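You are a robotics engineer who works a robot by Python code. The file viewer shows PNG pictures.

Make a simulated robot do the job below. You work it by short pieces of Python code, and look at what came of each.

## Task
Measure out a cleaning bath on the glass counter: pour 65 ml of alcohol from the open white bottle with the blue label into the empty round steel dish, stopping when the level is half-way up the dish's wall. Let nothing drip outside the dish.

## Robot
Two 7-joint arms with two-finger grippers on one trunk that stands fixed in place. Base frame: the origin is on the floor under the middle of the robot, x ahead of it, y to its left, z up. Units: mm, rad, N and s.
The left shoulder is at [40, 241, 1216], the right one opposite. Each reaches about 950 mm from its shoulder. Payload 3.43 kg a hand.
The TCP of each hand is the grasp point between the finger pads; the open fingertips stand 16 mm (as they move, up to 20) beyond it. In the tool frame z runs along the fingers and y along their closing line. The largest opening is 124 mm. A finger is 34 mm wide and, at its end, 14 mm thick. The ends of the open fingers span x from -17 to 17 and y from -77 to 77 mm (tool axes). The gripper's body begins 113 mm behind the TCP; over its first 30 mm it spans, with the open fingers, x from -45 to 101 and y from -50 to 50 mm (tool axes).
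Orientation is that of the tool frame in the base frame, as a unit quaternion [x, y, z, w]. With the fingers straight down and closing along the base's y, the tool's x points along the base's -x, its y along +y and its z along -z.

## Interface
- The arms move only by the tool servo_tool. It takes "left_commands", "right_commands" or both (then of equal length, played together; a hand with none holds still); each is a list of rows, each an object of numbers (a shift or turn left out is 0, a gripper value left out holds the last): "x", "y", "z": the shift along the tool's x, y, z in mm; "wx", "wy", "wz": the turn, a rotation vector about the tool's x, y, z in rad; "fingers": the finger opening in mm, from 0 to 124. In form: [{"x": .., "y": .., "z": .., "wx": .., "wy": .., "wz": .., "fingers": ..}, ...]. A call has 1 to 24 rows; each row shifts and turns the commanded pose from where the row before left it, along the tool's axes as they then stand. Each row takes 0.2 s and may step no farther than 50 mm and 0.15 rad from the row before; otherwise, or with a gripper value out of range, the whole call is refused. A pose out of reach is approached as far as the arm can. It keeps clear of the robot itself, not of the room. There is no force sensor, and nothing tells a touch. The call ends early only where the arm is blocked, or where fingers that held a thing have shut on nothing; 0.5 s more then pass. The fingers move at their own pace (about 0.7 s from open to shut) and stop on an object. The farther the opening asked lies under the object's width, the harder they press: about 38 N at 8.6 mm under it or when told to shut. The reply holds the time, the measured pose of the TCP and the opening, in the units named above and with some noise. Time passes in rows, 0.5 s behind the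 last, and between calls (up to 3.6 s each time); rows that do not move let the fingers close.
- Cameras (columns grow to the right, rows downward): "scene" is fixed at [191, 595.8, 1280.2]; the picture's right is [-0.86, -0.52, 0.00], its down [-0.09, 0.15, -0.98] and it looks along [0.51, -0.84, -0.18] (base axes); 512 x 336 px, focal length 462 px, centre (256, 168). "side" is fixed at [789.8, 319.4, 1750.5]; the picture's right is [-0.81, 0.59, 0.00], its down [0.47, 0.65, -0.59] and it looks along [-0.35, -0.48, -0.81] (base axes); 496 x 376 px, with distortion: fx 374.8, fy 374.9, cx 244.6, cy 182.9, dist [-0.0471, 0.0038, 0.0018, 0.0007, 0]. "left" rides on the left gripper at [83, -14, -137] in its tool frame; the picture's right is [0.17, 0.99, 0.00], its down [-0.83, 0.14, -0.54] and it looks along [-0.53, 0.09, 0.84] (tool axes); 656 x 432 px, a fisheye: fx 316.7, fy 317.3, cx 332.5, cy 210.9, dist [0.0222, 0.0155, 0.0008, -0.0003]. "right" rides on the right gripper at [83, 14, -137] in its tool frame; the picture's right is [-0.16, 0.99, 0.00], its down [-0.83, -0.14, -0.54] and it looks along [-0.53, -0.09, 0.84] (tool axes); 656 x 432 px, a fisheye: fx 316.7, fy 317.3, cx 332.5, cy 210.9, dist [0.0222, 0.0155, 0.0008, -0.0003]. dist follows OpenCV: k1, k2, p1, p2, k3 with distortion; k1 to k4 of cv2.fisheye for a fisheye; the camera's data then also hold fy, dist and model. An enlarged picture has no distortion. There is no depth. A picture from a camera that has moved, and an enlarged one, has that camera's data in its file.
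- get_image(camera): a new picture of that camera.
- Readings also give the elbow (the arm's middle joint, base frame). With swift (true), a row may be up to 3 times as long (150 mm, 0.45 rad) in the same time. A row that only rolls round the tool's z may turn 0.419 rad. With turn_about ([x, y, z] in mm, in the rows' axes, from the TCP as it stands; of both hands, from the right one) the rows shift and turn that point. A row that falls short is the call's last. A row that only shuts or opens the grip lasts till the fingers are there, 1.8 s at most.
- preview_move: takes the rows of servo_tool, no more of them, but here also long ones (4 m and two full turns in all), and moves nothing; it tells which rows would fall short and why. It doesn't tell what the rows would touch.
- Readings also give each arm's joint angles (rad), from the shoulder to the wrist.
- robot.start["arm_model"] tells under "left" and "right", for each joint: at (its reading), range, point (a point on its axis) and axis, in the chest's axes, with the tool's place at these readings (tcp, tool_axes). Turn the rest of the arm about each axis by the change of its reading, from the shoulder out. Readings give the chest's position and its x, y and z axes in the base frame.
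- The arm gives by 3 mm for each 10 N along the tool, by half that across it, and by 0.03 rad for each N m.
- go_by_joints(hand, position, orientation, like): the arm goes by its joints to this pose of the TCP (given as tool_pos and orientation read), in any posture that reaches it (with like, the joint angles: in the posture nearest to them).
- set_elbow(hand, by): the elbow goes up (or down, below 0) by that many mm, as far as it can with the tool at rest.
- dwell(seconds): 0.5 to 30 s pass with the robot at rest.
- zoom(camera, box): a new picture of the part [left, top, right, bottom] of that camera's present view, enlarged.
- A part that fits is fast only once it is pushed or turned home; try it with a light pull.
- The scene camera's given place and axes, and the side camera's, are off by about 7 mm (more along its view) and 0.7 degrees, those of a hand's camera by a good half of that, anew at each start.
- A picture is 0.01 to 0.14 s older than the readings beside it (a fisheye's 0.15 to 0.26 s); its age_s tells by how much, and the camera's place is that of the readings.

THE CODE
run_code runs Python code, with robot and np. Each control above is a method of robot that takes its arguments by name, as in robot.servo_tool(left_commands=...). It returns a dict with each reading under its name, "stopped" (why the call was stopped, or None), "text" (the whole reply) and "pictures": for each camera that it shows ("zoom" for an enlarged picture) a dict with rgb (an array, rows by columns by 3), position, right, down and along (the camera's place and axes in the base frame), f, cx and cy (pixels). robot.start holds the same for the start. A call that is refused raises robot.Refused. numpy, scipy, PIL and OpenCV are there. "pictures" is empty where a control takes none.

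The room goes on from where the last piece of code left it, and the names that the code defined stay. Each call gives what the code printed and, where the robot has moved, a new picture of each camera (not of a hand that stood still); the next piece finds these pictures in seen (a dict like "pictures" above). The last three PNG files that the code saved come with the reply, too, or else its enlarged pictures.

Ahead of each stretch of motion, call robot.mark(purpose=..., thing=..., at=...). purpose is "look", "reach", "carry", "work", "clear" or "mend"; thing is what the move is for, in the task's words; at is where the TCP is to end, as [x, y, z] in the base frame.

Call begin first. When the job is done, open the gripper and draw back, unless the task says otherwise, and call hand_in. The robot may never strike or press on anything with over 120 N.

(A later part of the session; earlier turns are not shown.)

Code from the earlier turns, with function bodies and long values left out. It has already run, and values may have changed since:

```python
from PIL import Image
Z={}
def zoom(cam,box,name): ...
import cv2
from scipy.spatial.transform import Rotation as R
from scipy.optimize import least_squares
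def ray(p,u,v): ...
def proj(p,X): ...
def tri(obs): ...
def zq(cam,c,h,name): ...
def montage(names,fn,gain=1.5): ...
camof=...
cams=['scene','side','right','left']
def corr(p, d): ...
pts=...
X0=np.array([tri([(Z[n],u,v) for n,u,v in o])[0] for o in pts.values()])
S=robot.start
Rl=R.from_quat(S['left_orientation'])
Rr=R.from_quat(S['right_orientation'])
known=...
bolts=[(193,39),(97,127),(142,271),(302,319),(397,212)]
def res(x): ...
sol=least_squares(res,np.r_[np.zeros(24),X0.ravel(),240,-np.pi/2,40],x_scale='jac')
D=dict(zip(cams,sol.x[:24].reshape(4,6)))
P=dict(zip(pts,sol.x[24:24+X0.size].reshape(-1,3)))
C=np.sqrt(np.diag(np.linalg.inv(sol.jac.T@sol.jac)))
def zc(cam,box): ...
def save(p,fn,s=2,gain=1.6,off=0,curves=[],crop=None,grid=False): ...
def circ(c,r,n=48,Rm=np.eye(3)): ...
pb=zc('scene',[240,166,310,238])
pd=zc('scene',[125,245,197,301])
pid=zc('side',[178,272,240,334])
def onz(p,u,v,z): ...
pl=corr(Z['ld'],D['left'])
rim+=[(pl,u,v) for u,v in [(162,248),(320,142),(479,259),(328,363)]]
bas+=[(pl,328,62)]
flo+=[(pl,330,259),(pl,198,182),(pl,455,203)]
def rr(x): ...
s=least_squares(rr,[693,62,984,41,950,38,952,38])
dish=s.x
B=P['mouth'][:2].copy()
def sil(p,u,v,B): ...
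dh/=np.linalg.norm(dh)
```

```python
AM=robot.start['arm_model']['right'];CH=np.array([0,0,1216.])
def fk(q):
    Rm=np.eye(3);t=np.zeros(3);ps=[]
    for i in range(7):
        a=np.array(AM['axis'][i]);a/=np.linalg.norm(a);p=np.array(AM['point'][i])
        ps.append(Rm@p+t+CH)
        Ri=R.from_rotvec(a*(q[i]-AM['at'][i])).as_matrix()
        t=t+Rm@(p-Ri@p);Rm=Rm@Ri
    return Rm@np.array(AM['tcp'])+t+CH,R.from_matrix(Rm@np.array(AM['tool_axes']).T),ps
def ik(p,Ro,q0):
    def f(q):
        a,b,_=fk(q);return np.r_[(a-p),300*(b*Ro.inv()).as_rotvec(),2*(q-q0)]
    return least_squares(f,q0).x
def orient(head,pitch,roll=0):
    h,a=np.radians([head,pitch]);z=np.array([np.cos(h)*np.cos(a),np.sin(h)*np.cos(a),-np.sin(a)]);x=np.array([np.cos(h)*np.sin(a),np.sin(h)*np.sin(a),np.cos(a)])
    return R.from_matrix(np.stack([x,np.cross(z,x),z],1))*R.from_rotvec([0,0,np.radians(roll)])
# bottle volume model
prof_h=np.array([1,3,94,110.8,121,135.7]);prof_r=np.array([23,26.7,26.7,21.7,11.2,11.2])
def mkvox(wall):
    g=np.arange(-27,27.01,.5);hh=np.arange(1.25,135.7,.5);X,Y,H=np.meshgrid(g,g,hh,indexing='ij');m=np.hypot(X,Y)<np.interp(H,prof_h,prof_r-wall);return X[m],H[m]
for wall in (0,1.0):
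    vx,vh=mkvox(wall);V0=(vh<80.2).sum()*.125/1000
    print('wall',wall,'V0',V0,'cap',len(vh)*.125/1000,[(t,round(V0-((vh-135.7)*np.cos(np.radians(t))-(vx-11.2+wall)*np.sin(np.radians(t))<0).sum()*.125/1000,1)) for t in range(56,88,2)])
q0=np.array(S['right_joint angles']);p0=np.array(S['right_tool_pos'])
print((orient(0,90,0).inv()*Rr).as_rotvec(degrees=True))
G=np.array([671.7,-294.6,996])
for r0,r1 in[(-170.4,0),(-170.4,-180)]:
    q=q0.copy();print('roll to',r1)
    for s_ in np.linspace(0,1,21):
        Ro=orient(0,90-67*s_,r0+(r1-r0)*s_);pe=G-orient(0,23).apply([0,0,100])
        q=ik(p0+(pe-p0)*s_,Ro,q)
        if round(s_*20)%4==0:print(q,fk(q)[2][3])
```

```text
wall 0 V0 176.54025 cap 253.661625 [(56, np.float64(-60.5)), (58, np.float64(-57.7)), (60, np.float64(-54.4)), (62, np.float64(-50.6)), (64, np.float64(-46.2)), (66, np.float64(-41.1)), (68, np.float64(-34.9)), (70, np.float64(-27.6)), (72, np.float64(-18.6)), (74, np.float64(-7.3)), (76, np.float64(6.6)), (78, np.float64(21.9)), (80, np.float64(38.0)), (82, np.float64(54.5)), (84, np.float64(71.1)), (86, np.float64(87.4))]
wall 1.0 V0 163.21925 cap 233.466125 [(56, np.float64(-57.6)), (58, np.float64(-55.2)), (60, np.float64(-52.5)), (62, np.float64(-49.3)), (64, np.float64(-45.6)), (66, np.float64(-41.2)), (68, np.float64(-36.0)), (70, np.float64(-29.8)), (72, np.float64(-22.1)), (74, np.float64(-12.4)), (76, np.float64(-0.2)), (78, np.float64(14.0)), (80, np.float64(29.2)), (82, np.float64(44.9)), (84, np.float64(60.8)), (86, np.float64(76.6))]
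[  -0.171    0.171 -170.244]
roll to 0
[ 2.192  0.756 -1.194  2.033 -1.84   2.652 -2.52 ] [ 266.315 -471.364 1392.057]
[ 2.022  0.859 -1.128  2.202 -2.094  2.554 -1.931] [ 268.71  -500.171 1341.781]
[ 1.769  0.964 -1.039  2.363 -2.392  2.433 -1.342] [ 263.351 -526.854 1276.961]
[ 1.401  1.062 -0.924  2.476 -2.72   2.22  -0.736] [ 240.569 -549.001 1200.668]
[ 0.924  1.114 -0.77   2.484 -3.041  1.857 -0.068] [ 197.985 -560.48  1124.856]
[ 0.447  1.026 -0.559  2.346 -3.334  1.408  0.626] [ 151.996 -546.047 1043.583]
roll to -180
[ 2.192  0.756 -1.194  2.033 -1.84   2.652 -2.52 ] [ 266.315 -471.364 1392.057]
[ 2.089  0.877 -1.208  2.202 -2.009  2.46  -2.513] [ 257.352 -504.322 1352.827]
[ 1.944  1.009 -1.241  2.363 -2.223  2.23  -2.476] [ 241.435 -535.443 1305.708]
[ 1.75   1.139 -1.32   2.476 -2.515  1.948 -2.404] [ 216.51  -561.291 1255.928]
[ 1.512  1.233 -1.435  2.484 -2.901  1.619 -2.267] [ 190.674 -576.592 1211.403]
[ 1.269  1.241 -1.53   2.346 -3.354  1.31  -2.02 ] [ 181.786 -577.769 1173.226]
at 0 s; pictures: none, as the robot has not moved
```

```python
rng=np.array(AM['range'])
def ike(p,Ro,q0,ez):
    def f(q):
        a,b,ps=fk(q);return np.r_[(a-p),300*(b*Ro.inv()).as_rotvec(),(ps[3][2]-ez)*.3,.5*(q-q0)]
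    return least_squares(f,q0).x
qs=np.array([1.2,1.0,-1.2,2.3,-2.9,1.5,0.6])
Pp=np.array([700,-45,1020.])
for nm,pos in (('grasp',G),('pour',Pp)):
  for pitch in (20,30):
    for head in (-20,0,20,40):
        for ez in (1000,1150,1300):
            q=ike(pos,orient(head,pitch),qs,ez);print(nm,pitch,head,ez,q,fk(q)[2][3].round(),'OK' if np.all((q>rng[:,0]+.05)&(q<rng[:,1]-.05)) else '')
```

```text
grasp 20 -20 1000 [ 0.679  0.701 -0.823  1.976 -3.812  1.694  0.677] [ 242. -460. 1000.] 
grasp 20 -20 1150 [ 1.327  0.864 -1.662  1.976 -3.597  1.724  1.195] [ 293. -500. 1150.] 
grasp 20 -20 1300 [ 1.923  0.622 -2.46   1.976 -3.327  1.593  1.791] [ 339. -439. 1300.] 
grasp 20 0 1000 [ 0.506  0.826 -0.599  2.014 -3.35   1.155  0.6  ] [ 189. -499. 1000.] 
grasp 20 0 1150 [ 1.242  1.066 -1.569  2.014 -3.416  1.111  1.253] [ 234. -547. 1150.] 
grasp 20 0 1300 [ 1.992  0.816 -2.56   2.014 -3.513  1.124  1.915] [ 291. -496. 1300.] 
grasp 20 20 1000 [ 0.398  0.865 -0.381  1.906 -2.629  0.773  0.071] [ 162. -513. 1000.] OK
grasp 20 20 1150 [ 1.138  1.184 -1.428  1.906 -3.049  0.466  1.105] [ 193. -569. 1150.] 
grasp 20 20 1300 [ 2.061  0.932 -2.664  1.906 -3.889  0.612  2.32 ] [ 256. -527. 1300.] 
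grasp 20 40 1000 [ 0.447  0.828 -0.275  1.67  -1.872  0.9   -0.84 ] [ 177. -505. 1000.] OK
grasp 20 40 1150 [ 1.13   1.182 -1.375  1.67  -3.933 -0.292  2.266] [ 194. -569. 1150.] 
grasp 20 40 1300 [ 2.061  0.921 -2.728  1.67  -1.683 -0.522  0.551] [ 258. -525. 1300.] 
grasp 30 -20 1000 [ 0.706  0.65  -0.714  1.955 -3.672  1.828  0.472] [ 255. -447. 1000.] 
grasp 30 -20 1150 [ 1.308  0.871 -1.519  1.955 -3.354  1.701  1.051] [ 291. -501. 1150.] 
grasp 30 -20 1300 [ 1.932  0.7   -2.339  1.955 -3.067  1.441  1.642] [ 323. -460. 1300.] 
grasp 30 0 1000 [ 0.573  0.769 -0.533  1.99  -3.204  1.388  0.337] [ 211. -484. 1000.] 
grasp 30 0 1150 [ 1.229  1.049 -1.431  1.99  -3.094  1.161  0.974] [ 239. -543. 1150.] 
grasp 30 0 1300 [ 2.004  0.872 -2.436  1.99  -3.129  0.962  1.653] [ 278. -509. 1300.] 
grasp 30 20 1000 [ 0.492  0.809 -0.351  1.891 -2.641  1.117 -0.113] [ 189. -499. 1000.] OK
grasp 30 20 1150 [ 1.143  1.152 -1.314  1.891 -2.573  0.662  0.572] [ 204. -564. 1150.] OK
grasp 30 20 1300 [ 2.073  0.972 -2.536  1.891 -3.2    0.396  1.764] [ 246. -534. 1300.] 
grasp 30 40 1000 [ 0.532  0.769 -0.242  1.673 -2.162  1.213 -0.792] [ 202. -491. 1000.] OK
grasp 30 40 1150 [ 1.135  1.151 -1.266  1.673 -1.525  0.56  -0.573] [ 204. -564. 1150.] OK
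grasp 30 40 1300 [ 2.073  0.965 -2.591  1.673  0.537  0.232 -2.075] [ 247. -533. 1300.] 
pour 20 -20 1000 [ 0.899  0.092 -1.028  1.593 -4.19   2.024  0.522] [ 337. -248. 1000.] 
pour 20 -20 1150 [ 1.397  0.207 -1.664  1.593 -3.661  2.099  1.034] [ 399. -286. 1150.] 
pour 20 -20 1300 [ 1.856  0.015 -2.262  1.593 -2.982  1.757  1.694] [ 397. -223. 1300.] 
pour 20 0 1000 [ 0.876  0.31  -1.023  1.794 -3.769  1.621  0.593] [ 325. -328. 1000.] 
pour 20 0 1150 [ 1.387  0.424 -1.659  1.794 -3.496  1.625  1.138] [ 380. -364. 1150.] 
pour 20 0 1300 [ 1.859  0.238 -2.258  1.794 -3.19   1.453  1.737] [ 392. -304. 1300.] 
pour 20 20 1000 [ 0.824  0.466 -0.916  1.846 -3.29   1.157  0.477] [ 301. -384. 1000.] 
pour 20 20 1150 [ 1.367  0.614 -1.626  1.846 -3.282  1.054  1.162] [ 350. -427. 1150.] 
pour 20 20 1300 [ 1.878  0.424 -2.305  1.846 -3.351  0.989  1.868] [ 374. -371. 1300.] 
pour 20 40 1000 [ 0.785  0.524 -0.766  1.742 -2.599  0.85  -0.062] [ 288. -406. 1000.] OK
pour 20 40 1150 [ 1.346  0.722 -1.575  1.742 -2.804  0.457  0.887] [ 328. -460. 1150.] OK
pour 20 40 1300 [ 1.898  0.527 -2.371  1.741 -3.769  0.478  2.338] [ 357. -407. 1300.] 
pour 30 -20 1000 [ 0.888  0.026 -0.874  1.573 -4.137  2.102  0.338] [ 337. -227. 1000.] 
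pour 30 -20 1150 [ 1.386  0.219 -1.536  1.574 -3.495  2.071  0.941] [ 398. -290. 1150.] 
pour 30 -20 1300 [ 1.847  0.092 -2.141  1.574 -2.825  1.666  1.569] [ 398. -249. 1300.] 
pour 30 0 1000 [ 0.878  0.236 -0.888  1.759 -3.676  1.771  0.36 ] [ 331. -303. 1000.] 
pour 30 0 1150 [ 1.376  0.419 -1.531  1.759 -3.279  1.634  0.968] [ 381. -362. 1150.] 
pour 30 0 1300 [ 1.854  0.295 -2.139  1.759 -2.932  1.337  1.557] [ 389. -323. 1300.] 
pour 30 20 1000 [ 0.842  0.379 -0.801  1.806 -3.201  1.409  0.201] [ 315. -356. 1000.] 
pour 30 20 1150 [ 1.358  0.588 -1.5    1.807 -2.988  1.137  0.863] [ 355. -418. 1150.] 
pour 30 20 1300 [ 1.873  0.462 -2.18   1.807 -2.948  0.868  1.55 ] [ 369. -382. 1300.] 
pour 30 40 1000 [ 0.816  0.427 -0.665  1.71  -2.678  1.208 -0.252] [ 306. -375. 1000.] OK
pour 30 40 1150 [ 1.34   0.683 -1.455  1.711 -2.434  0.697  0.41 ] [ 337. -448. 1150.] OK
pour 30 40 1300 [ 1.891  0.552 -2.24   1.71  -2.875  0.307  1.536] [ 354. -412. 1300.]
at 0 s; pictures: none, as the robot has not moved
```

```python
def ss(s): s=np.clip(s,0,1);return s*s*(3-2*s)
def rows_from(poses,p,Ro,fing=None):
    rows=[]
    for i,(p2,R2) in enumerate(poses):
        d=Ro.inv().apply(p2-p);w=(Ro.inv()*R2).as_rotvec()
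        r=dict(x=float(d[0]),y=float(d[1]),z=float(d[2]),wx=float(w[0]),wy=float(w[1]),wz=float(w[2]))
        if fing is not None and fing[i] is not None:r['fingers']=float(fing[i])
        rows.append(r);p,Ro=p2,R2
    return rows
def stat(rows): return max(np.linalg.norm([r['x'],r['y'],r['z']]) for r in rows),max(np.linalg.norm([r['wx'],r['wy'],r['wz']]) for r in rows)
def trap(n,k=2):
    v=np.ones(n)
    for i in range(k): v[i]=v[-1-i]=(i+1)/(k+1)
    return np.cumsum(v)/v.sum()
HG,AG=30,28
RG=orient(HG,AG);pre=G-RG.apply([0,0,95])
rv=(Rr.inv()*RG).as_rotvec();print(rv,np.linalg.norm(rv))
if rv[2]<0: rv=rv*(1-2*np.pi/np.linalg.norm(rv))
print(rv,np.linalg.norm(rv))
poses=[(p0+(pre-p0)*s_,Rr*R.from_rotvec(rv*s_)) for s_ in trap(28)]
q=q0.copy()
for i,(p,Ro) in enumerate(poses):
    q=ik(p,Ro,q)
    if i%3==0:print(p.round(),Ro.apply([0,0,1]),q,fk(q)[2][3].round(),fk(q)[2][5].round())
print('alt')
poses2=[(p0+(pre-p0)*s_,orient(HG,90-(90-AG)*s_,(-170.24+HG)*(1-s_))) for s_ in trap(22)]
print((orient(HG,90,-170.24+HG).inv()*Rr).magnitude(),stat(rows_from(poses2,p0,Rr)))
q=q0.copy()
for i,(p,Ro) in enumerate(poses2):
    q=ik(p,Ro,q)
    if i%3==0:print(p.round(),Ro.apply([0,0,1]),q,fk(q)[2][3].round(),fk(q)[2][5].round())
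q=ik(G,RG,q);print(q);qg=q
print(robot.preview_move(right_commands=rows_from(poses2+[(G,RG)],p0,Rr))['text'])
for head in (25,35,45):
  for e in (28,36):
    for ez in (1050,1150,1250):
        q=ike(np.array([782,5,1018.]),orient(head,e,-100),qg,ez);print(head,e,ez,q)
```

```text
[-1.288  0.465  2.15 ] 2.549344720126944
[-1.288  0.465  2.15 ] 2.549344720126944
[ 294. -180. 1302.] [-0.001  0.019 -1.   ] [ 2.168  0.771 -1.18   2.037 -1.841  2.637 -2.488] [ 267. -476. 1385.] [ 294. -185. 1547.]
[ 326. -196. 1275.] [-0.006  0.159 -0.987] [ 1.992  0.885 -1.092  2.056 -1.842  2.517 -2.275] [ 265. -507. 1333.] [ 327. -235. 1516.]
[ 361. -215. 1244.] [ 0.025  0.309 -0.951] [ 1.794  1.012 -0.993  2.068 -1.822  2.34  -2.049] [ 247. -538. 1281.] [ 355. -290. 1477.]
[ 397. -233. 1214.] [ 0.092  0.439 -0.894] [ 1.593  1.134 -0.903  2.074 -1.773  2.112 -1.828] [ 217. -563. 1239.] [ 375. -340. 1433.]
[ 433. -251. 1183.] [ 0.19   0.539 -0.821] [ 1.396  1.25  -0.838  2.075 -1.699  1.832 -1.605] [ 179. -582. 1213.] [ 386. -383. 1384.]
[ 468. -269. 1153.] [ 0.309  0.599 -0.738] [ 1.218  1.353 -0.814  2.073 -1.612  1.512 -1.376] [ 142. -594. 1201.] [ 393. -416. 1333.]
[ 504. -288. 1122.] [ 0.441  0.615 -0.654] [ 1.075  1.428 -0.833  2.068 -1.545  1.182 -1.128] [ 116. -601. 1199.] [ 396. -438. 1282.]
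[ 540. -306. 1091.] [ 0.573  0.585 -0.574] [ 0.966  1.46  -0.877  2.057 -1.547  0.875 -0.828] [ 104. -603. 1196.] [ 399. -449. 1232.]
[ 575. -324. 1061.] [ 0.695  0.511 -0.505] [ 0.886  1.443 -0.923  2.035 -1.701  0.627 -0.408] [ 107. -601. 1185.] [ 405. -450. 1185.]
[ 599. -337. 1041.] [ 0.765  0.441 -0.469] [ 0.831  1.405 -0.932  2.012 -1.942  0.526 -0.024] [ 115. -598. 1172.] [ 412. -445. 1156.]
alt
0.0028304659989569526 (np.float64(21.827844239027677), np.float64(0.13379533531934684))
[ 295. -181. 1301.] [ 0.016  0.009 -1.   ] [ 2.175  0.77  -1.185  2.045 -1.854  2.639 -2.477] [ 266. -476. 1387.] [ 291. -183. 1546.]
[ 336. -202. 1265.] [ 0.14   0.081 -0.987] [ 2.026  0.888 -1.109  2.137 -1.963  2.522 -2.157] [ 261. -508. 1340.] [ 302. -221. 1507.]
[ 383. -225. 1226.] [ 0.276  0.159 -0.948] [ 1.813  1.023 -1.003  2.223 -2.065  2.342 -1.801] [ 243. -540. 1283.] [ 315. -264. 1458.]
[ 429. -249. 1186.] [ 0.405  0.234 -0.884] [ 1.547  1.159 -0.883  2.277 -2.119  2.071 -1.431] [ 209. -567. 1232.] [ 330. -307. 1403.]
[ 475. -273. 1146.] [ 0.524  0.302 -0.797] [ 1.257  1.291 -0.785  2.286 -2.113  1.686 -1.036] [ 163. -587. 1199.] [ 347. -347. 1342.]
[ 522. -297. 1107.] [ 0.628  0.363 -0.688] [ 0.999  1.392 -0.755  2.236 -2.074  1.235 -0.628] [ 125. -598. 1189.] [ 368. -386. 1275.]
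[ 568. -321. 1067.] [ 0.716  0.414 -0.562] [ 0.796  1.417 -0.765  2.123 -2.027  0.809 -0.247] [ 111. -600. 1178.] [ 393. -422. 1205.]
[ 599. -337. 1041.] [ 0.765  0.441 -0.469] [ 0.684  1.382 -0.762  2.012 -1.956  0.568 -0.055] [ 114. -597. 1161.] [ 412. -445. 1156.]
[ 0.789  1.097 -0.852  1.8   -2.13   0.648 -0.084]
every row is in reach
25 28 1050 [ 1.041  0.278 -0.957  1.409 -2.955  1.052 -1.485]
25 28 1150 [ 1.375  0.392 -1.501  1.409 -2.793  0.831 -0.978]
25 28 1250 [ 1.705  0.331 -2.024  1.409 -2.768  0.614 -0.412]
25 36 1050 [ 1.04   0.183 -0.816  1.336 -2.97   1.279 -1.731]
25 36 1150 [ 1.369  0.344 -1.398  1.336 -2.625  0.988 -1.263]
25 36 1250 [ 1.697  0.314 -1.937  1.336 -2.389  0.679 -0.833]
35 28 1050 [ 1.034  0.302 -0.899  1.357 -2.657  0.947 -1.779]
35 28 1150 [ 1.371  0.429 -1.483  1.357 -2.462  0.63  -1.272]
35 28 1250 [ 1.708  0.368 -2.044  1.357 -2.562  0.341 -0.568]
35 36 1050 [ 1.035  0.199 -0.753  1.287 -2.753  1.221 -1.992]
35 36 1150 [ 1.365  0.376 -1.378  1.287 -2.346  0.852 -1.549]
35 36 1250 [ 1.7    0.346 -1.955  1.287 -2.046  0.485 -1.173]
45 28 1050 [ 1.029  0.29  -0.813  1.259 -2.362  0.947 -2.176]
45 28 1150 [ 1.368  0.438 -1.461  1.259 -1.945  0.528 -1.814]
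45 28 1250 [ 1.711  0.374 -2.077  1.26  -1.417  0.121 -1.674]
45 36 1050 [ 1.03   0.172 -0.643  1.194 -2.588  1.252 -2.328]
45 36 1150 [ 1.363  0.38  -1.352  1.194 -2.011  0.798 -1.952]
45 36 1250 [ 1.703  0.349 -1.985  1.194 -4.341 -0.389  1.48 ]
at 0 s; pictures: scene, side
```

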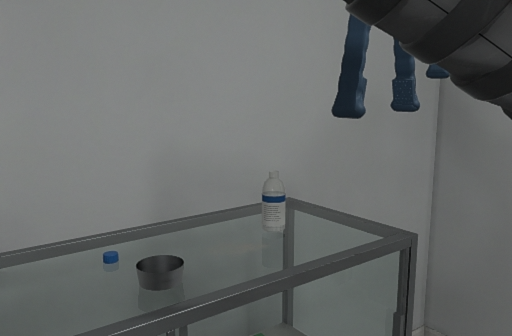

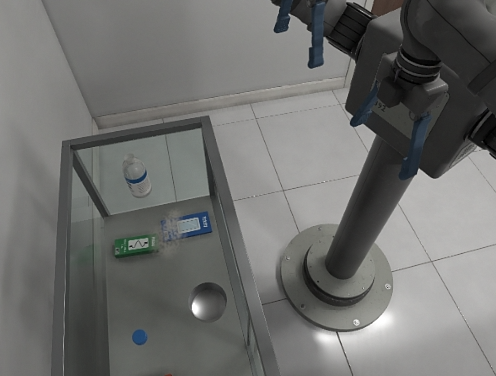

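```python
HG,AG=30,30
G=np.array([671.7,-294.6,1000]);RG=orient(HG,AG);pre=G-RG.apply([0,0,80])
def bez(Ps,s):
    Ps=[np.array(p,float) for p in Ps]
    while len(Ps)>1: Ps=[a+(b-a)*s for a,b in zip(Ps[:-1],Ps[1:])]
    return Ps[0]
poses=[(bez([p0,pre-RG.apply([0,0,110]),pre],s_),orient(HG,90-(90-AG)*s_,(-170.24+HG)*(1-s_))) for s_ in trap(21)]
rows=rows_from(poses,p0,Rr,[None]*12+[96]+[None]*8);print(stat(rows))
full=poses[2::3]+[(G,RG),(G+[0,0,45],RG),(np.array([720,-150,1045.]),orient(36,30)),(np.array([780,0,1040.]),orient(38,30,-40)),(np.array([787,22,1018.]),orient(38,30,-85)),(np.array([787,22,1015.]),orient(38,30,-110))]
t=robot.preview_move(right_commands=rows_from(full,p0,Rr))['text'];print(t)
def show(r):
    print({k:r[k] for k in r if k.startswith('right') or k in('stopped','clock')})
if 'every row is in reach' in t and stat(rows)[1]<.15:
    robot.mark(purpose='reach',thing='open white bottle with the blue label',at=pre.tolist())
    r=robot.servo_tool(right_commands=rows);show(r);cmd=poses[-1];print(cmd[0],cmd[1].as_quat())
```

```text
(np.float64(36.88386745506106), np.float64(0.14010378911254787))
every row is in reach
{'stopped': None, 'clock': 4.8, 'right_tool_pos': [611.0, -328.3, 1039.6], 'right_orientation': [0.837, 0.226, 0.481, -0.129], 'right_finger_gap': 95.9, 'right_joint angles': [1.07, 1.37, -1.159, 1.979, -1.951, 0.574, -0.014], 'right_elbow': [134.5, -596.5, 1177.1], "right joints allow a turn about the tool's z of": [4.014, -2.967]}
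[ 611.7   -329.241 1040.   ] [ 0.837  0.224  0.483 -0.129]
at 5 s; pictures: scene, right, side
```

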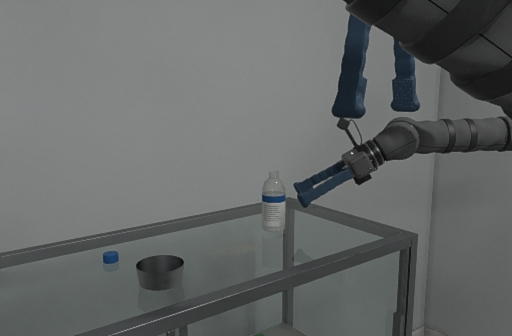

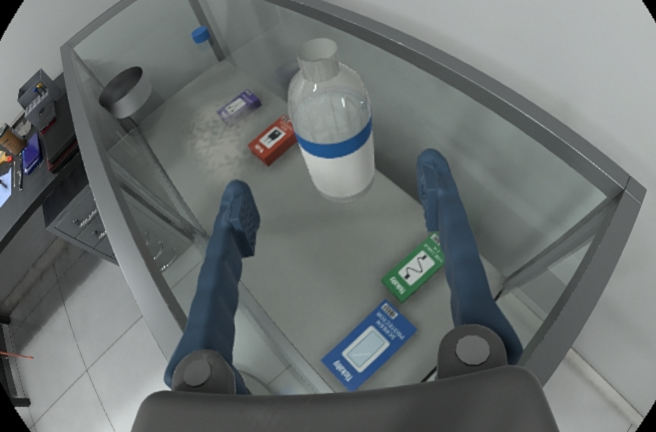

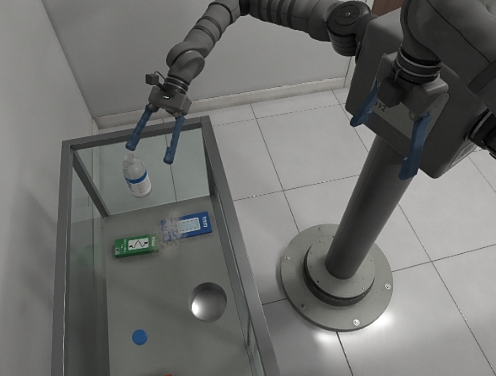

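```python
def bottle_curves(base,Rm=np.eye(3)):
    return [circ(base+Rm@[0,0,h],r_,48,Rm) for h,r_ in[(135.7,11.2),(84.2,27.1),(13.8,27.1),(0,24)]]
Z['r2b']=robot.zoom(camera='right',box=[245,28,425,208])['pictures']['zoom'];camof['r2b']='right'
save(corr(Z['r2b'],D['right']),'a.png',2,1.5,0,bottle_curves(np.r_[B,950]))
Z['r2d']=robot.zoom(camera='right',box=[85,15,225,135])['pictures']['zoom'];camof['r2d']='right'
dc=[circ([*dish[:2],dish[2]],dish[3]),circ([*dish[:2],dish[4]],dish[5])]
save(corr(Z['r2d'],D['right']),'b.png',2,1.5,0,dc+[circ(P['cap'],13)])
Z['i2']=robot.zoom(camera='side',box=[105,105,205,205])['pictures']['zoom'];camof['i2']='side'
tp=np.array(r['right_tool_pos']);tR=R.from_quat(r['right_orientation'])
save(corr(Z['i2'],D['side']),'c.png',3,1.5,0,bottle_curves(np.r_[B,950])+[tp+tR.apply([[x,y,18] for x in np.linspace(-17,17,9) for y in(-48,48,-62,62)])])
```

```text
at 5 s; pictures: a.png, b.png, c.png
```

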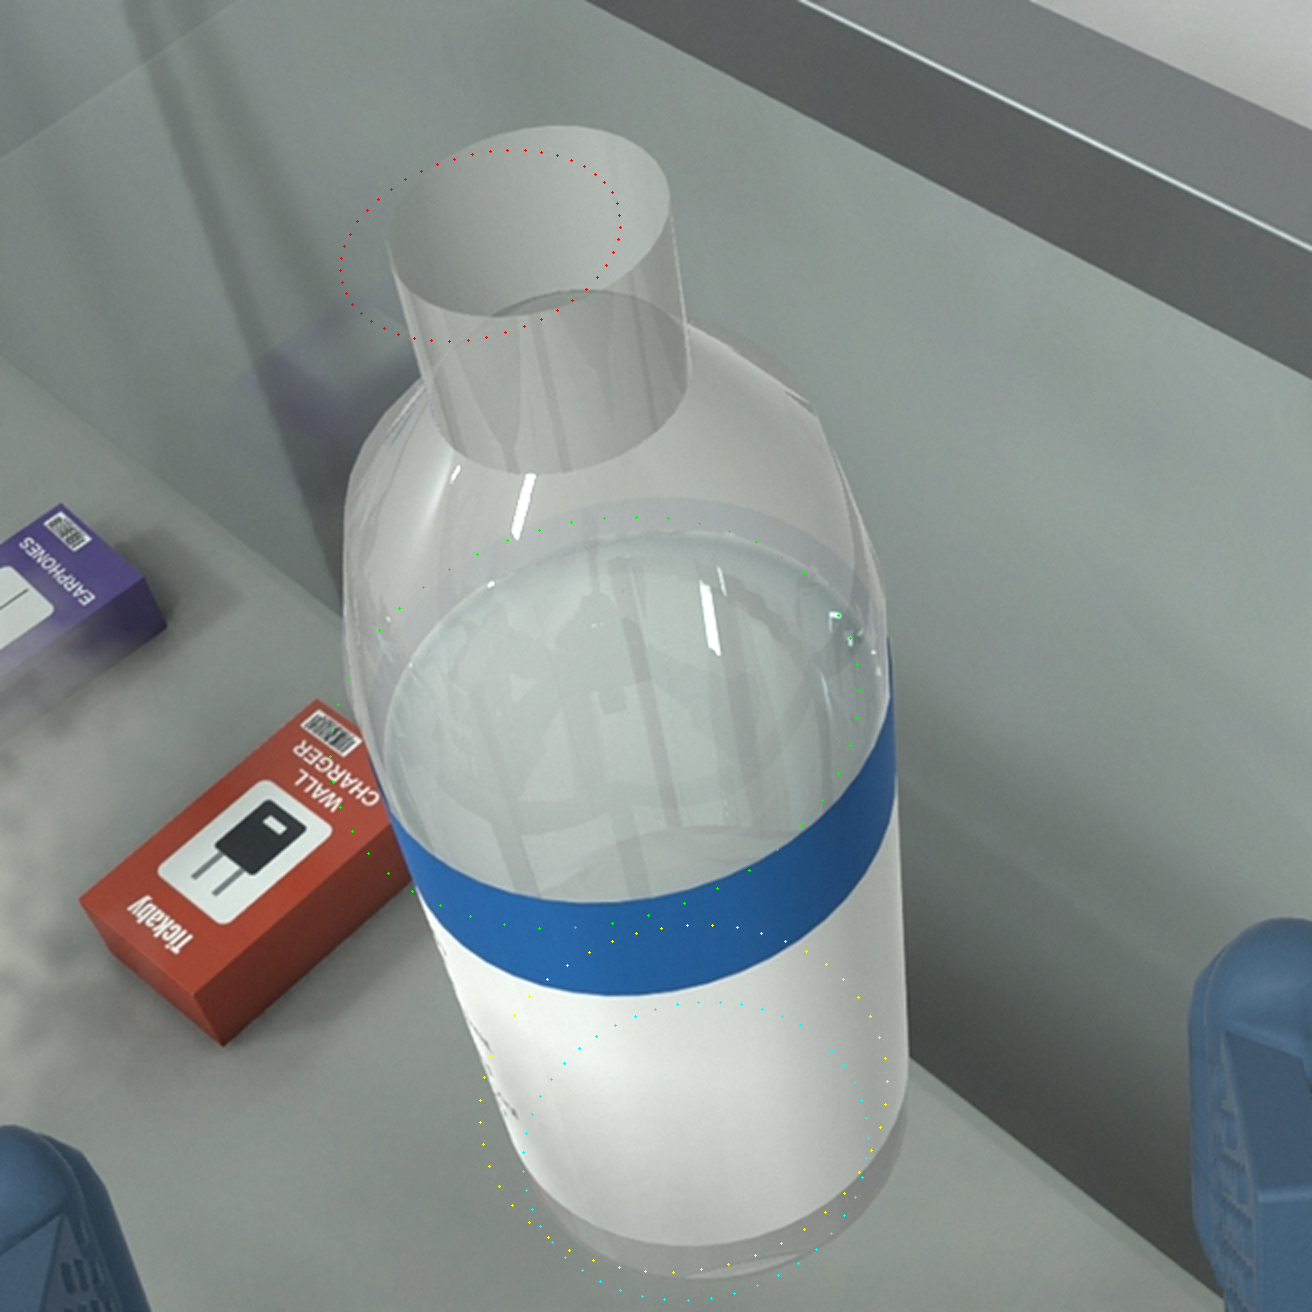

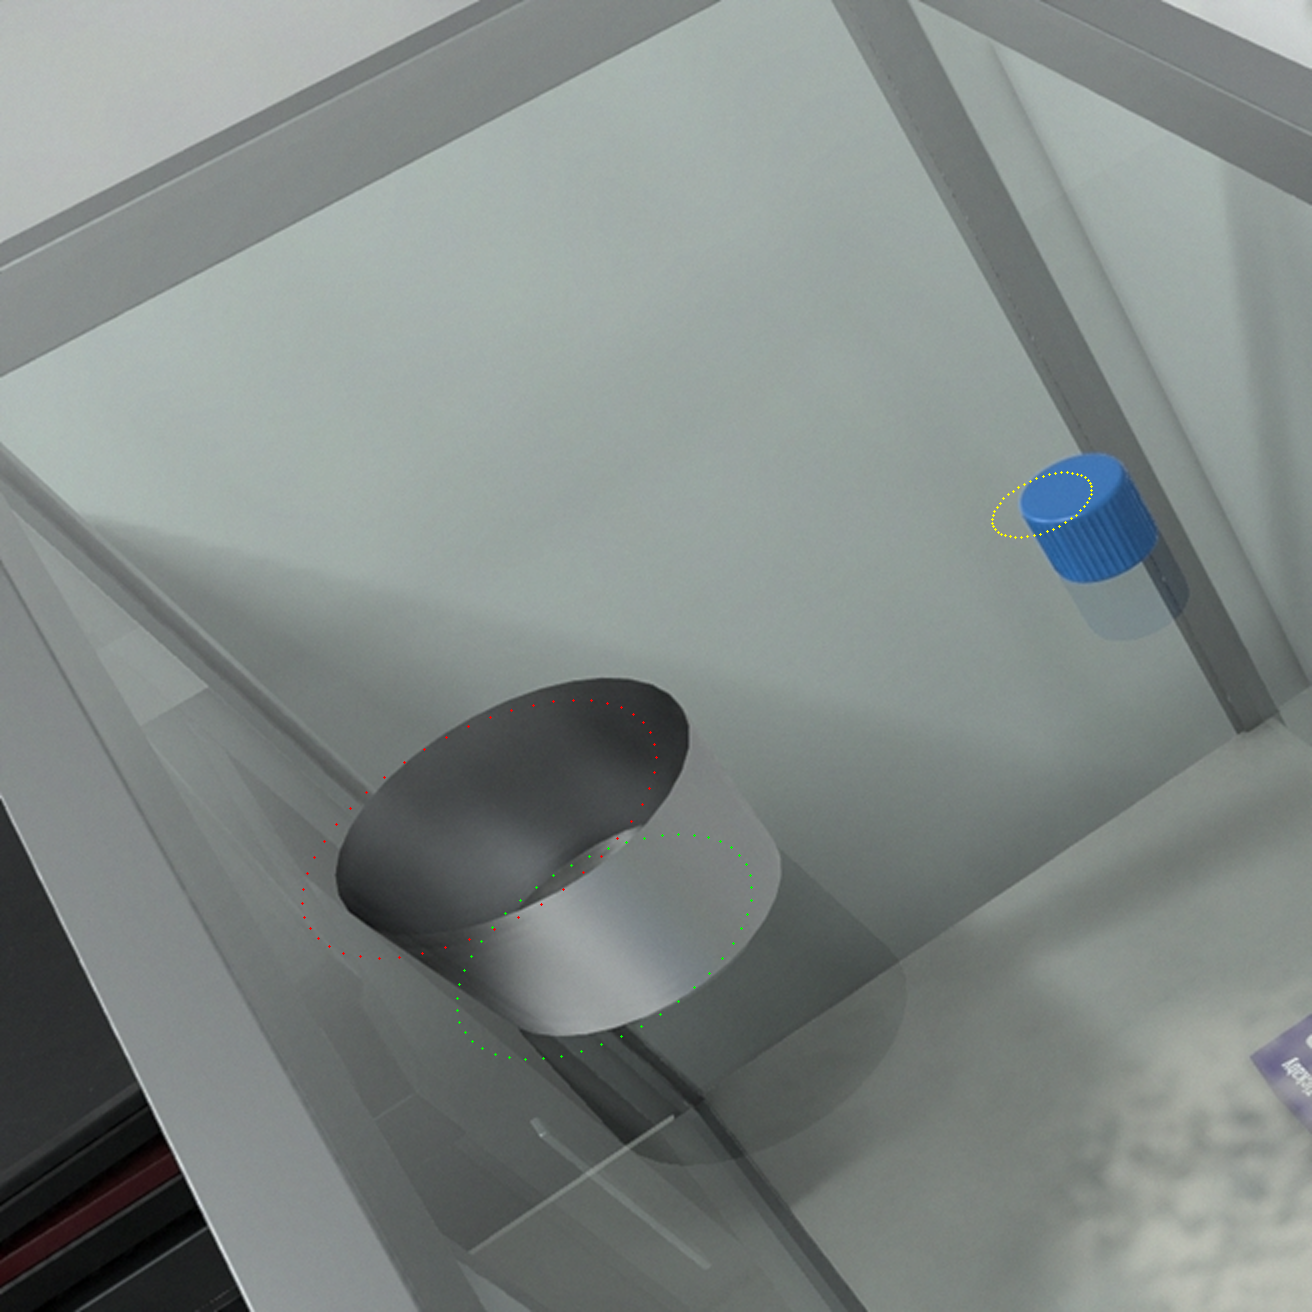

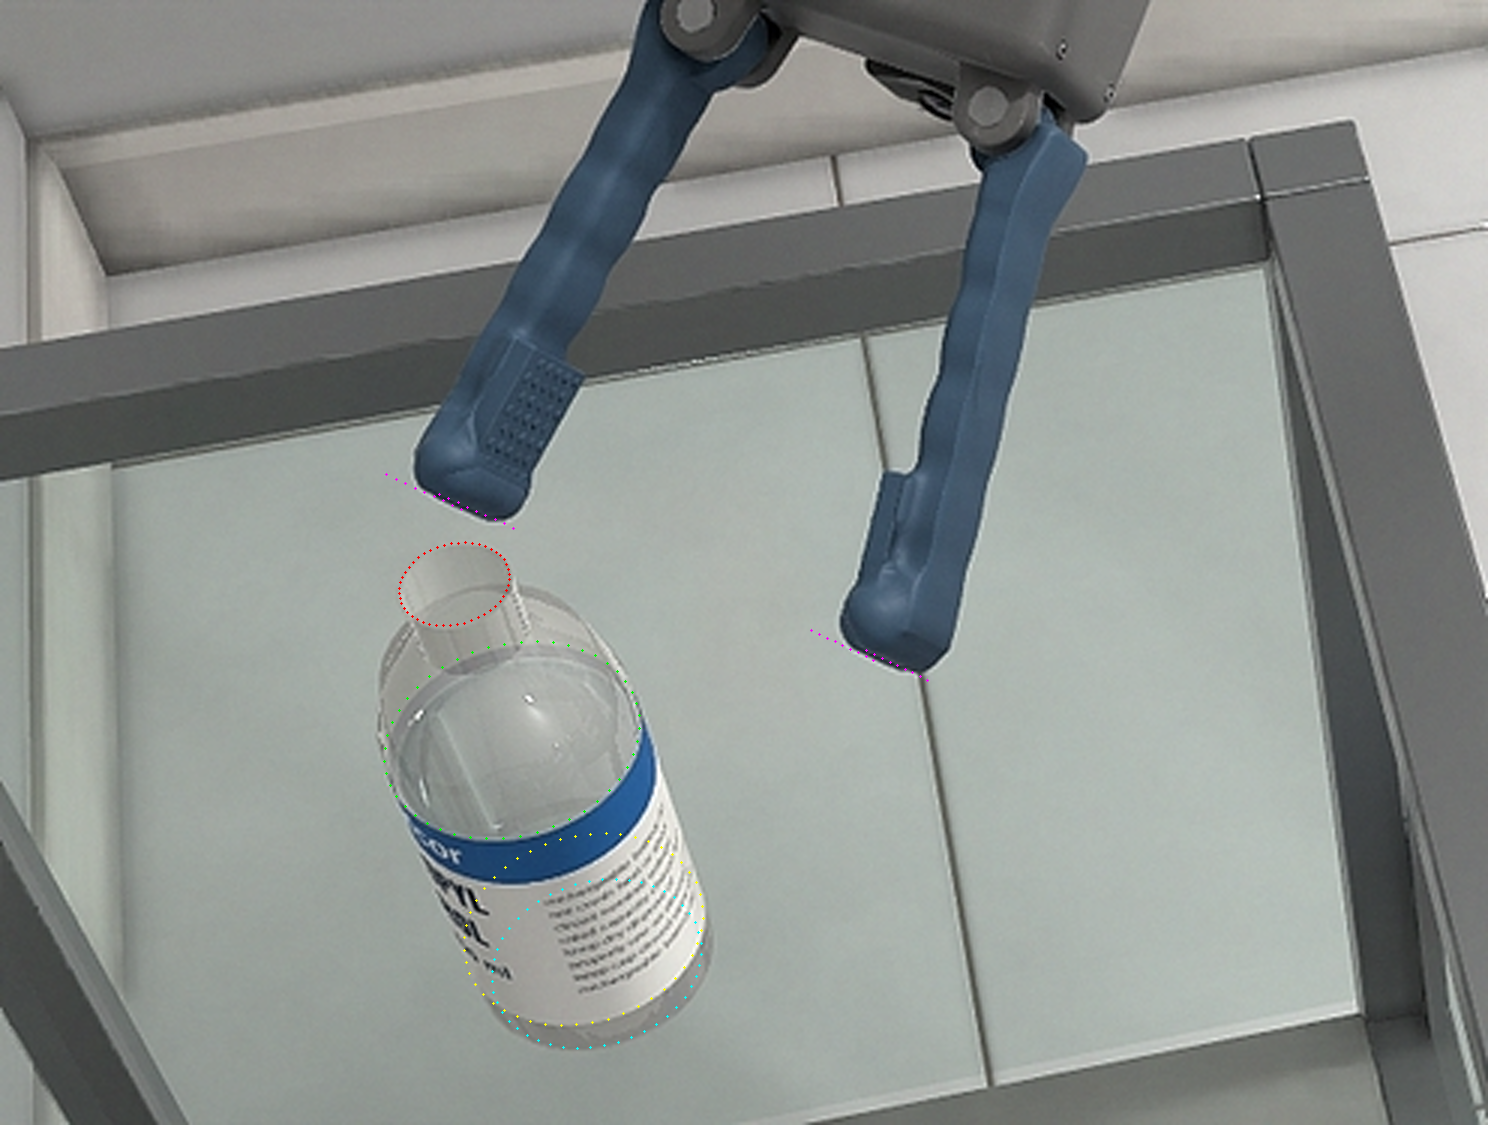

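```python
pr=corr(seen['right'],D['right']);print({k:proj(pr,P[k]) for k in P})
zq('right',(625,186),28,'r2B');zq('right',(198,374),28,'r2p1');zq('right',(473,351),28,'r2p2');zq('scene',(325,180),36,'s2')
for n in('r2B','r2p1','r2p2'):camof[n]='right'
camof['s2']='scene'
M=Image.new('RGB',(1312,1312))
for n,o in zip(['r2B','r2p1','r2p2','s2'],[(0,0),(656,0),(0,656),(656,656)]):M.paste(Image.fromarray(np.clip(Z[n]['rgb']*1.6,0,255).astype(np.uint8)),o)
M.save('a.png')
save(corr(Z['s2'],D['scene']),'b.png',3,2,0,[tp+tR.apply([[x,y,18] for x in np.linspace(-17,17,9) for y in(-55,55)])])
```

```text
{'Ai': array([[345.683, 538.061]]), 'Ao': array([[338.564, 577.991]]), 'Bi': array([[622.299, 189.157]]), 'Bo': array([[645.79 , 189.247]]), 'mouth': array([[309.852,  53.554]]), 'cap': array([[194.249,  33.961]]), 'rim': array([[116.277,  89.609]]), 'dbase': array([[128.846, 104.312]])}
at 5 s; pictures: a.png, b.png
```

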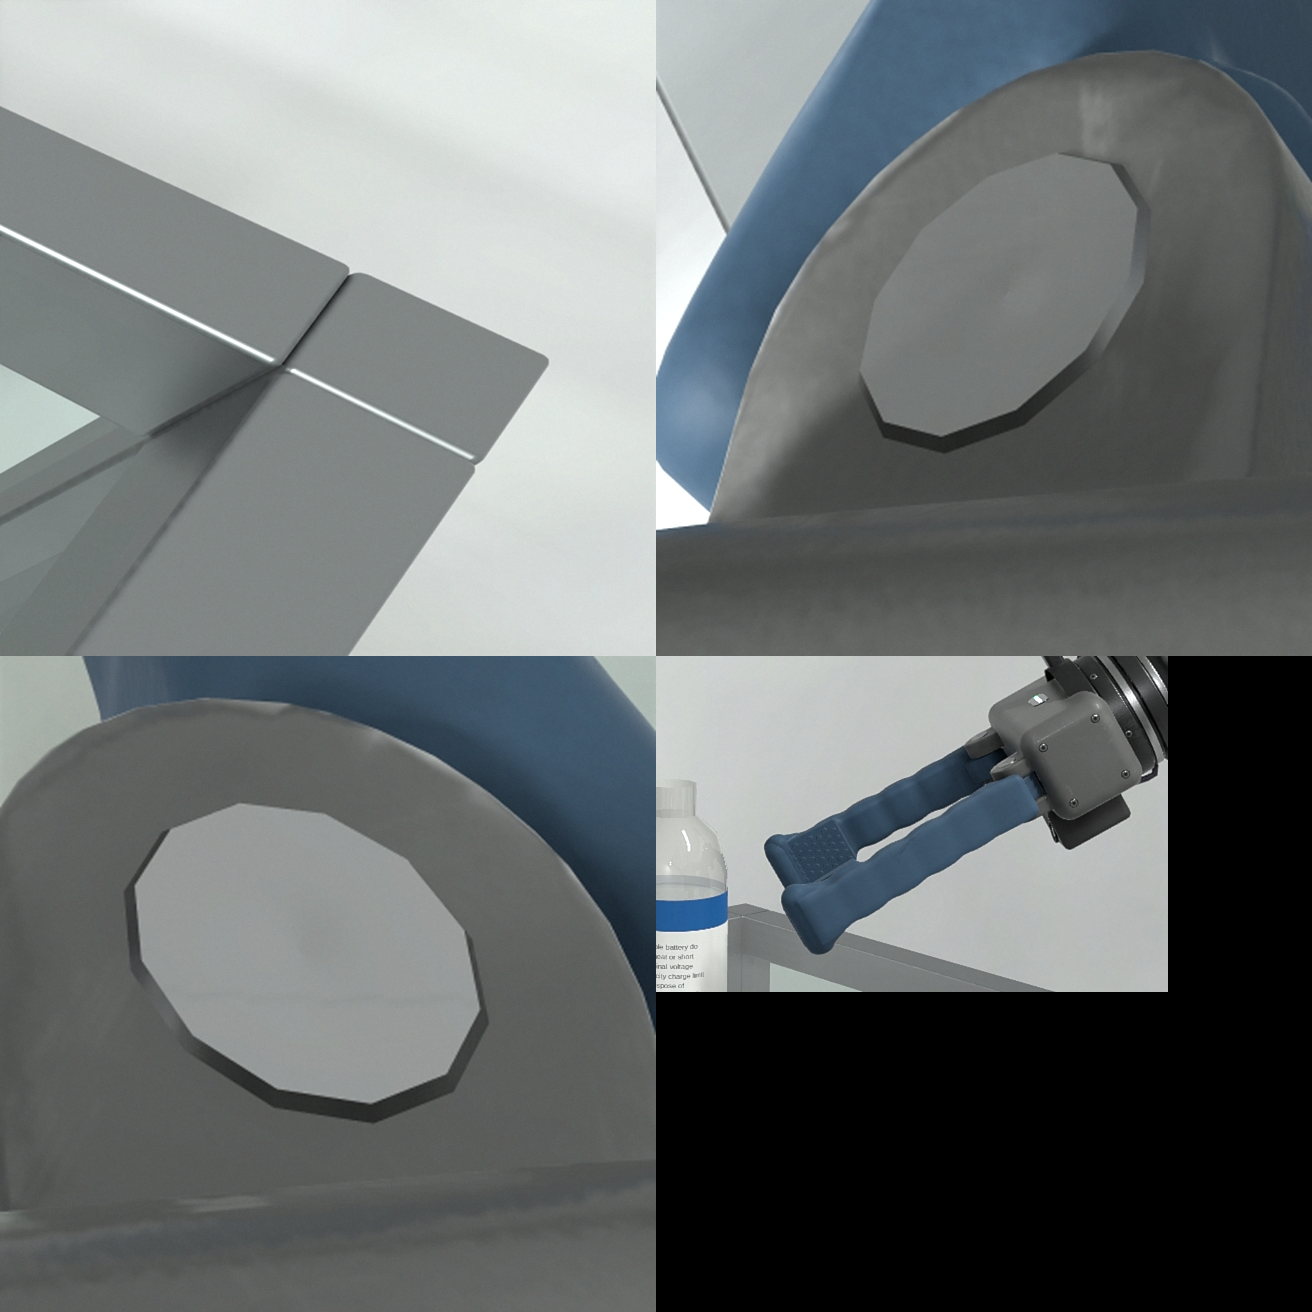

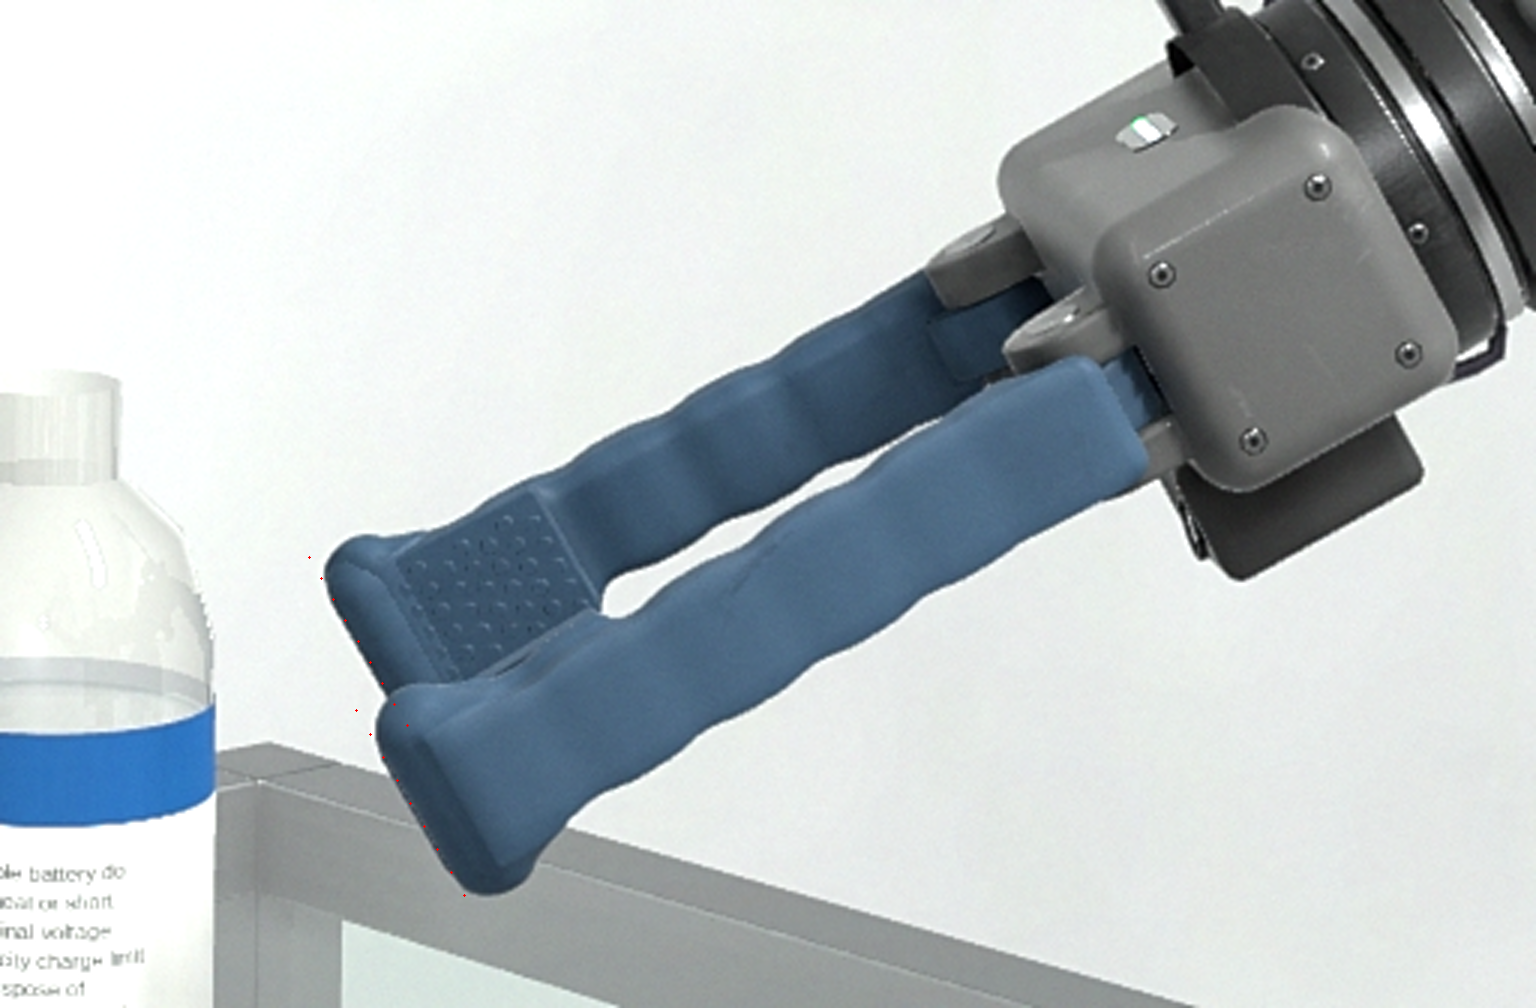

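```python
pts['Bi'].append(('r2B',281,366));pts['Bo'].append(('r2B',550,359));pts['mouth'].append(('r2b',528/2,219/2));pts['cap'].append(('r2d',1073/2,488/2));pts['rim'].append(('r2d',512/2,800/2))
known+=[(tp+tR.apply([0,55,17.5]),'s2',358/3,632/3),(tp+tR.apply([0,-55,17.5]),'s2',418/3,803/3),(tp+tR.apply([0,55,17.5]),'i2',465/3,503/3),(tp+tR.apply([0,-55,17.5]),'i2',888/3,657/3)]
pins=[(-1,'r2p1',342,295,8),(1,'r2p2',308,297,8),(1,'i2',697/3,13/3,1.5),(-1,'i2',986/3,110/3,1.5),(1,'s2',975/3,245/3,1.5),(-1,'s2',1053/3,323/3,1.5)]
def res(x):
    D=dict(zip(cams,x[:24].reshape(4,6)));X=x[24:24+X0.size].reshape(-1,3);r=[]
    for c in cams:
        s=1 if c in('scene','side') else .55
        r+=list(D[c][:3]/(0.009*s))+list(D[c][3:]/(np.array([5,5,10])*s))
    for Xi,(k,o) in zip(X,pts.items()):
        for n,u,v in o: r+=list((proj(corr(Z[n],D[camof[n]]),Xi)[0]-[u,v])/({'r2B':10,'r2b':3,'r2d':4}.get(n,3 if k in('rim','dbase') else 1.5)))
    for Xi,n,u,v in known: r+=list((proj(corr(Z[n],D[camof[n]]),Xi)[0]-[u,v])/{'sf':4,'if':6}.get(n,2.5))
    r+=list((X[:4,2]-X[:4,2].mean())/.3)+list((X[6,:2]-X[7,:2])/.5)
    rb,a0,zb=x[-3:];px,py,pz=x[-6:-3]
    for sg,n,u,v,sd in pins: r+=list((proj(corr(Z[n],D[camof[n]]),tp+tR.apply([px,sg*py,pz]))[0]-[u,v])/sd)
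    for i,(u,v) in enumerate(bolts):
        a=a0+i*np.pi/3
        r+=list((proj(corr(Z['ibase'],D['side']),[rb*np.cos(a),rb*np.sin(a),zb])[0]-[u,v])/1.5)
    return np.array(r)
sol=least_squares(res,np.r_[sol.x[:48],18,28,-103,sol.x[-3:]],x_scale='jac')
Dold=D;D=dict(zip(cams,sol.x[:24].reshape(4,6)));print(D);print(sol.cost,sol.x[-6:])
P=dict(zip(pts,sol.x[24:24+X0.size].reshape(-1,3)))
C=np.sqrt(np.diag(np.linalg.inv(sol.jac.T@sol.jac)))
for i,k in enumerate(P):print(k,P[k],C[24+3*i:27+3*i])
print(sol.fun.round(1))
def recorr(p,cam):
    q=dict(p)
    for k in('position','right','down','along'):q[k]=S['pictures'][cam][k]
    return corr(q,D[cam])
for p_,c_ in[(pd,'scene'),(pb,'scene'),(pid,'side'),(pl,'left')]:p_.update(recorr(p_,c_))
s=least_squares(rr,dish);print(s.x,np.abs(s.fun).max());dish=s.x
B=P['mouth'][:2].copy();print(sil(pb,269/4+160,25,B),sil(pb,250,1237/4,B-dh*23))
print('bottle in tool',tR.inv().apply(np.r_[B,1000]-tp))
```

```text
{'scene': array([ -0.003,   0.003,   0.003,   3.126,   2.927, -15.135]), 'side': array([-0.003,  0.006, -0.003, -3.704, -3.929,  3.695]), 'right': array([-0.005, -0.003,  0.006, -1.932,  0.53 , -6.452]), 'left': array([ 0.006,  0.007, -0.006,  3.429,  1.051,  4.127])}
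26.32438519502461 [  12.677   37.643 -103.614  244.243   -1.978   49.905]
Ai [ 414.017 -419.744  948.921] [0.539 0.664 1.008]
Ao [ 377.962 -431.133  948.877] [0.54  0.69  1.021]
Bi [ 769.596 -561.16   948.912] [1.008 1.068 1.014]
Bo [ 782.837 -593.605  948.82 ] [1.056 1.135 1.024]
mouth [ 673.606 -296.08  1085.188] [0.588 0.469 0.655]
cap [844.861  35.331 965.026] [1.028 0.864 0.979]
rim [695.408  61.249 983.797] [0.928 0.761 0.927]
dbase [695.466  61.092 951.311] [0.96  0.811 1.197]
[-0.3  0.3  0.3  0.6  0.6 -1.5 -0.3  0.6 -0.3 -0.7 -0.8  0.4 -0.9 -0.6  1.2 -0.7  0.2 -1.2  1.2  1.4 -1.2  1.2  0.4  0.8  0.2 -0.1 -0.7  0.   0.1
 -0.4  0.1  0.2  0.2 -0.5 -1.5 -0.4  0.4 -0.8 -0.   0.  -0.3  0.4  0.5  0.6 -0.7  0.2 -0.1 -0.1 -0.2 -1.4  0.  -0.2  0.3 -0.4  0.1  0.1  0.1 -0.4
  0.5 -1.5  0.5  0.9  0.4 -0.   0.2  0.1 -0.   0.8  0.2  0.3 -0.4 -0.5 -0.4 -0.2 -0.1  0.2 -1.1  1.2 -0.1  0.1 -0.  -0.2  0.2 -0.  -0.3  1.4 -0.3
  1.8 -0.  -0.8 -0.2 -0.1  0.8 -0.6  0.   0.8 -0.2  0.4  1.3 -0.8  0.2  0.   0.7  1.1  1.1  1.2  0.1 -0.1 -0.3 -0.4 -0.9 -0.4  0.1 -0.   0.1 -0.2
 -0.1  0.3  0.   0.3 -0.1 -0.1  0.5  0.   1.  -0.2 -0.9 -0.4 -0.4  0.2  0.1  0.4  0.  -0.1  0.3 -0.3  0.4  0.4  0.1  0.3]
[695.044  61.175 984.572  39.637 952.554  35.735 952.907  35.939] 0.6516623511735347
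(np.float64(11.451469439526736), np.float64(1085.4609062829566)) (np.float64(0.3107560218579513), np.float64(949.0406199603293))
bottle in tool [ 1.216  3.553 80.695]
at 5 s; pictures: none, as the robot has not moved
```

```python
G=np.r_[B,1000]+RG.apply([0,0,2])
def play(poses,fing=None):
    global cmd,r
    rows=rows_from(poses,*cmd,fing);print('steps',np.round(stat(rows),3))
    r=robot.servo_tool(right_commands=rows);cmd=poses[-1];show(r)
    print('cmd',cmd[0],'err',np.array(r['right_tool_pos'])-cmd[0],(cmd[1].inv()*R.from_quat(r['right_orientation'])).as_rotvec(degrees=True))
    return r
robot.mark(purpose='reach',thing='open white bottle with the blue label',at=G.tolist())
poses=[(bez([cmd[0],G-RG.apply([0,0,45]),G],s_),RG) for s_ in trap(6)]+[(G,RG)]*2
play(poses,[None,None,None,None,76,None,None,48]);
```

```text
steps [21.152  0.   ]
{'stopped': None, 'clock': 7.2, 'right_tool_pos': [673.7, -295.5, 998.3], 'right_orientation': [0.838, 0.224, 0.48, -0.129], 'right_finger_gap': 52.4, 'right_joint angles': [1.089, 1.155, -1.218, 1.787, -2.07, 0.562, 0.033], 'right_elbow': [199.1, -566.0, 1142.2], "right joints allow a turn about the tool's z of": [4.014, -4.363]}
cmd [ 675.106 -295.214  999.   ] err [-1.406 -0.286 -0.7  ] [ 0.007 -0.375  0.073]
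at 7 s; pictures: scene, right, side
```

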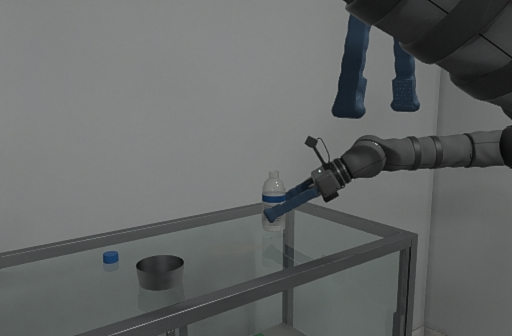

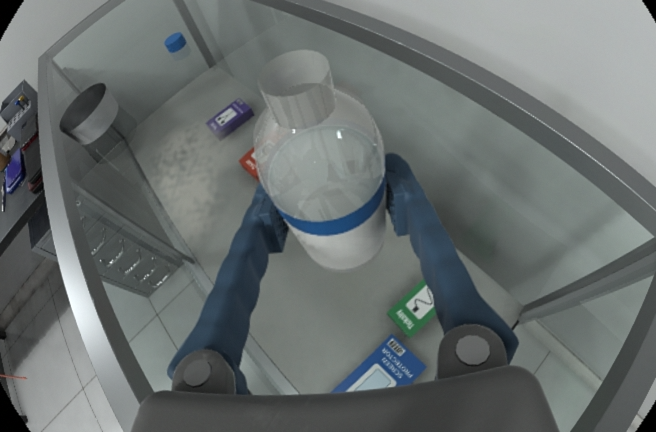

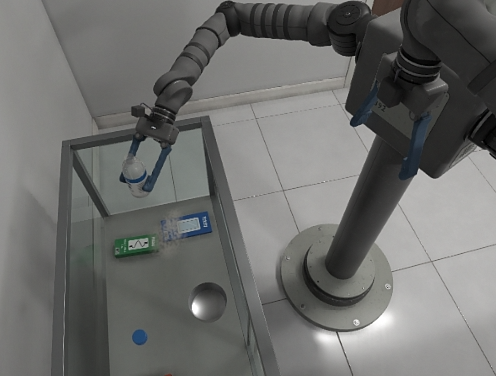

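```python
tp=np.array(r['right_tool_pos']);tR=R.from_quat(r['right_orientation']);tpG,tRG=tp,tR
base0=np.r_[B,949.5]
ref_r=zc('right',[215,40,445,280]);save(ref_r,'a.png',2,1.5,0,bottle_curves(base0))
save(zc('scene',[240,166,310,238]),'b.png',3,2,0,bottle_curves(base0))
save(zc('side',[100,140,175,215]),'c.png',3,1.6,0,bottle_curves(base0))
base_t=tR.inv().apply(base0-tp);u_t=tR.inv().apply([0,0,1]);print(base_t,u_t)
```

```text
[-42.289   0.512  24.355] [ 0.863 -0.001 -0.506]
at 7 s; pictures: a.png, b.png, c.png
```

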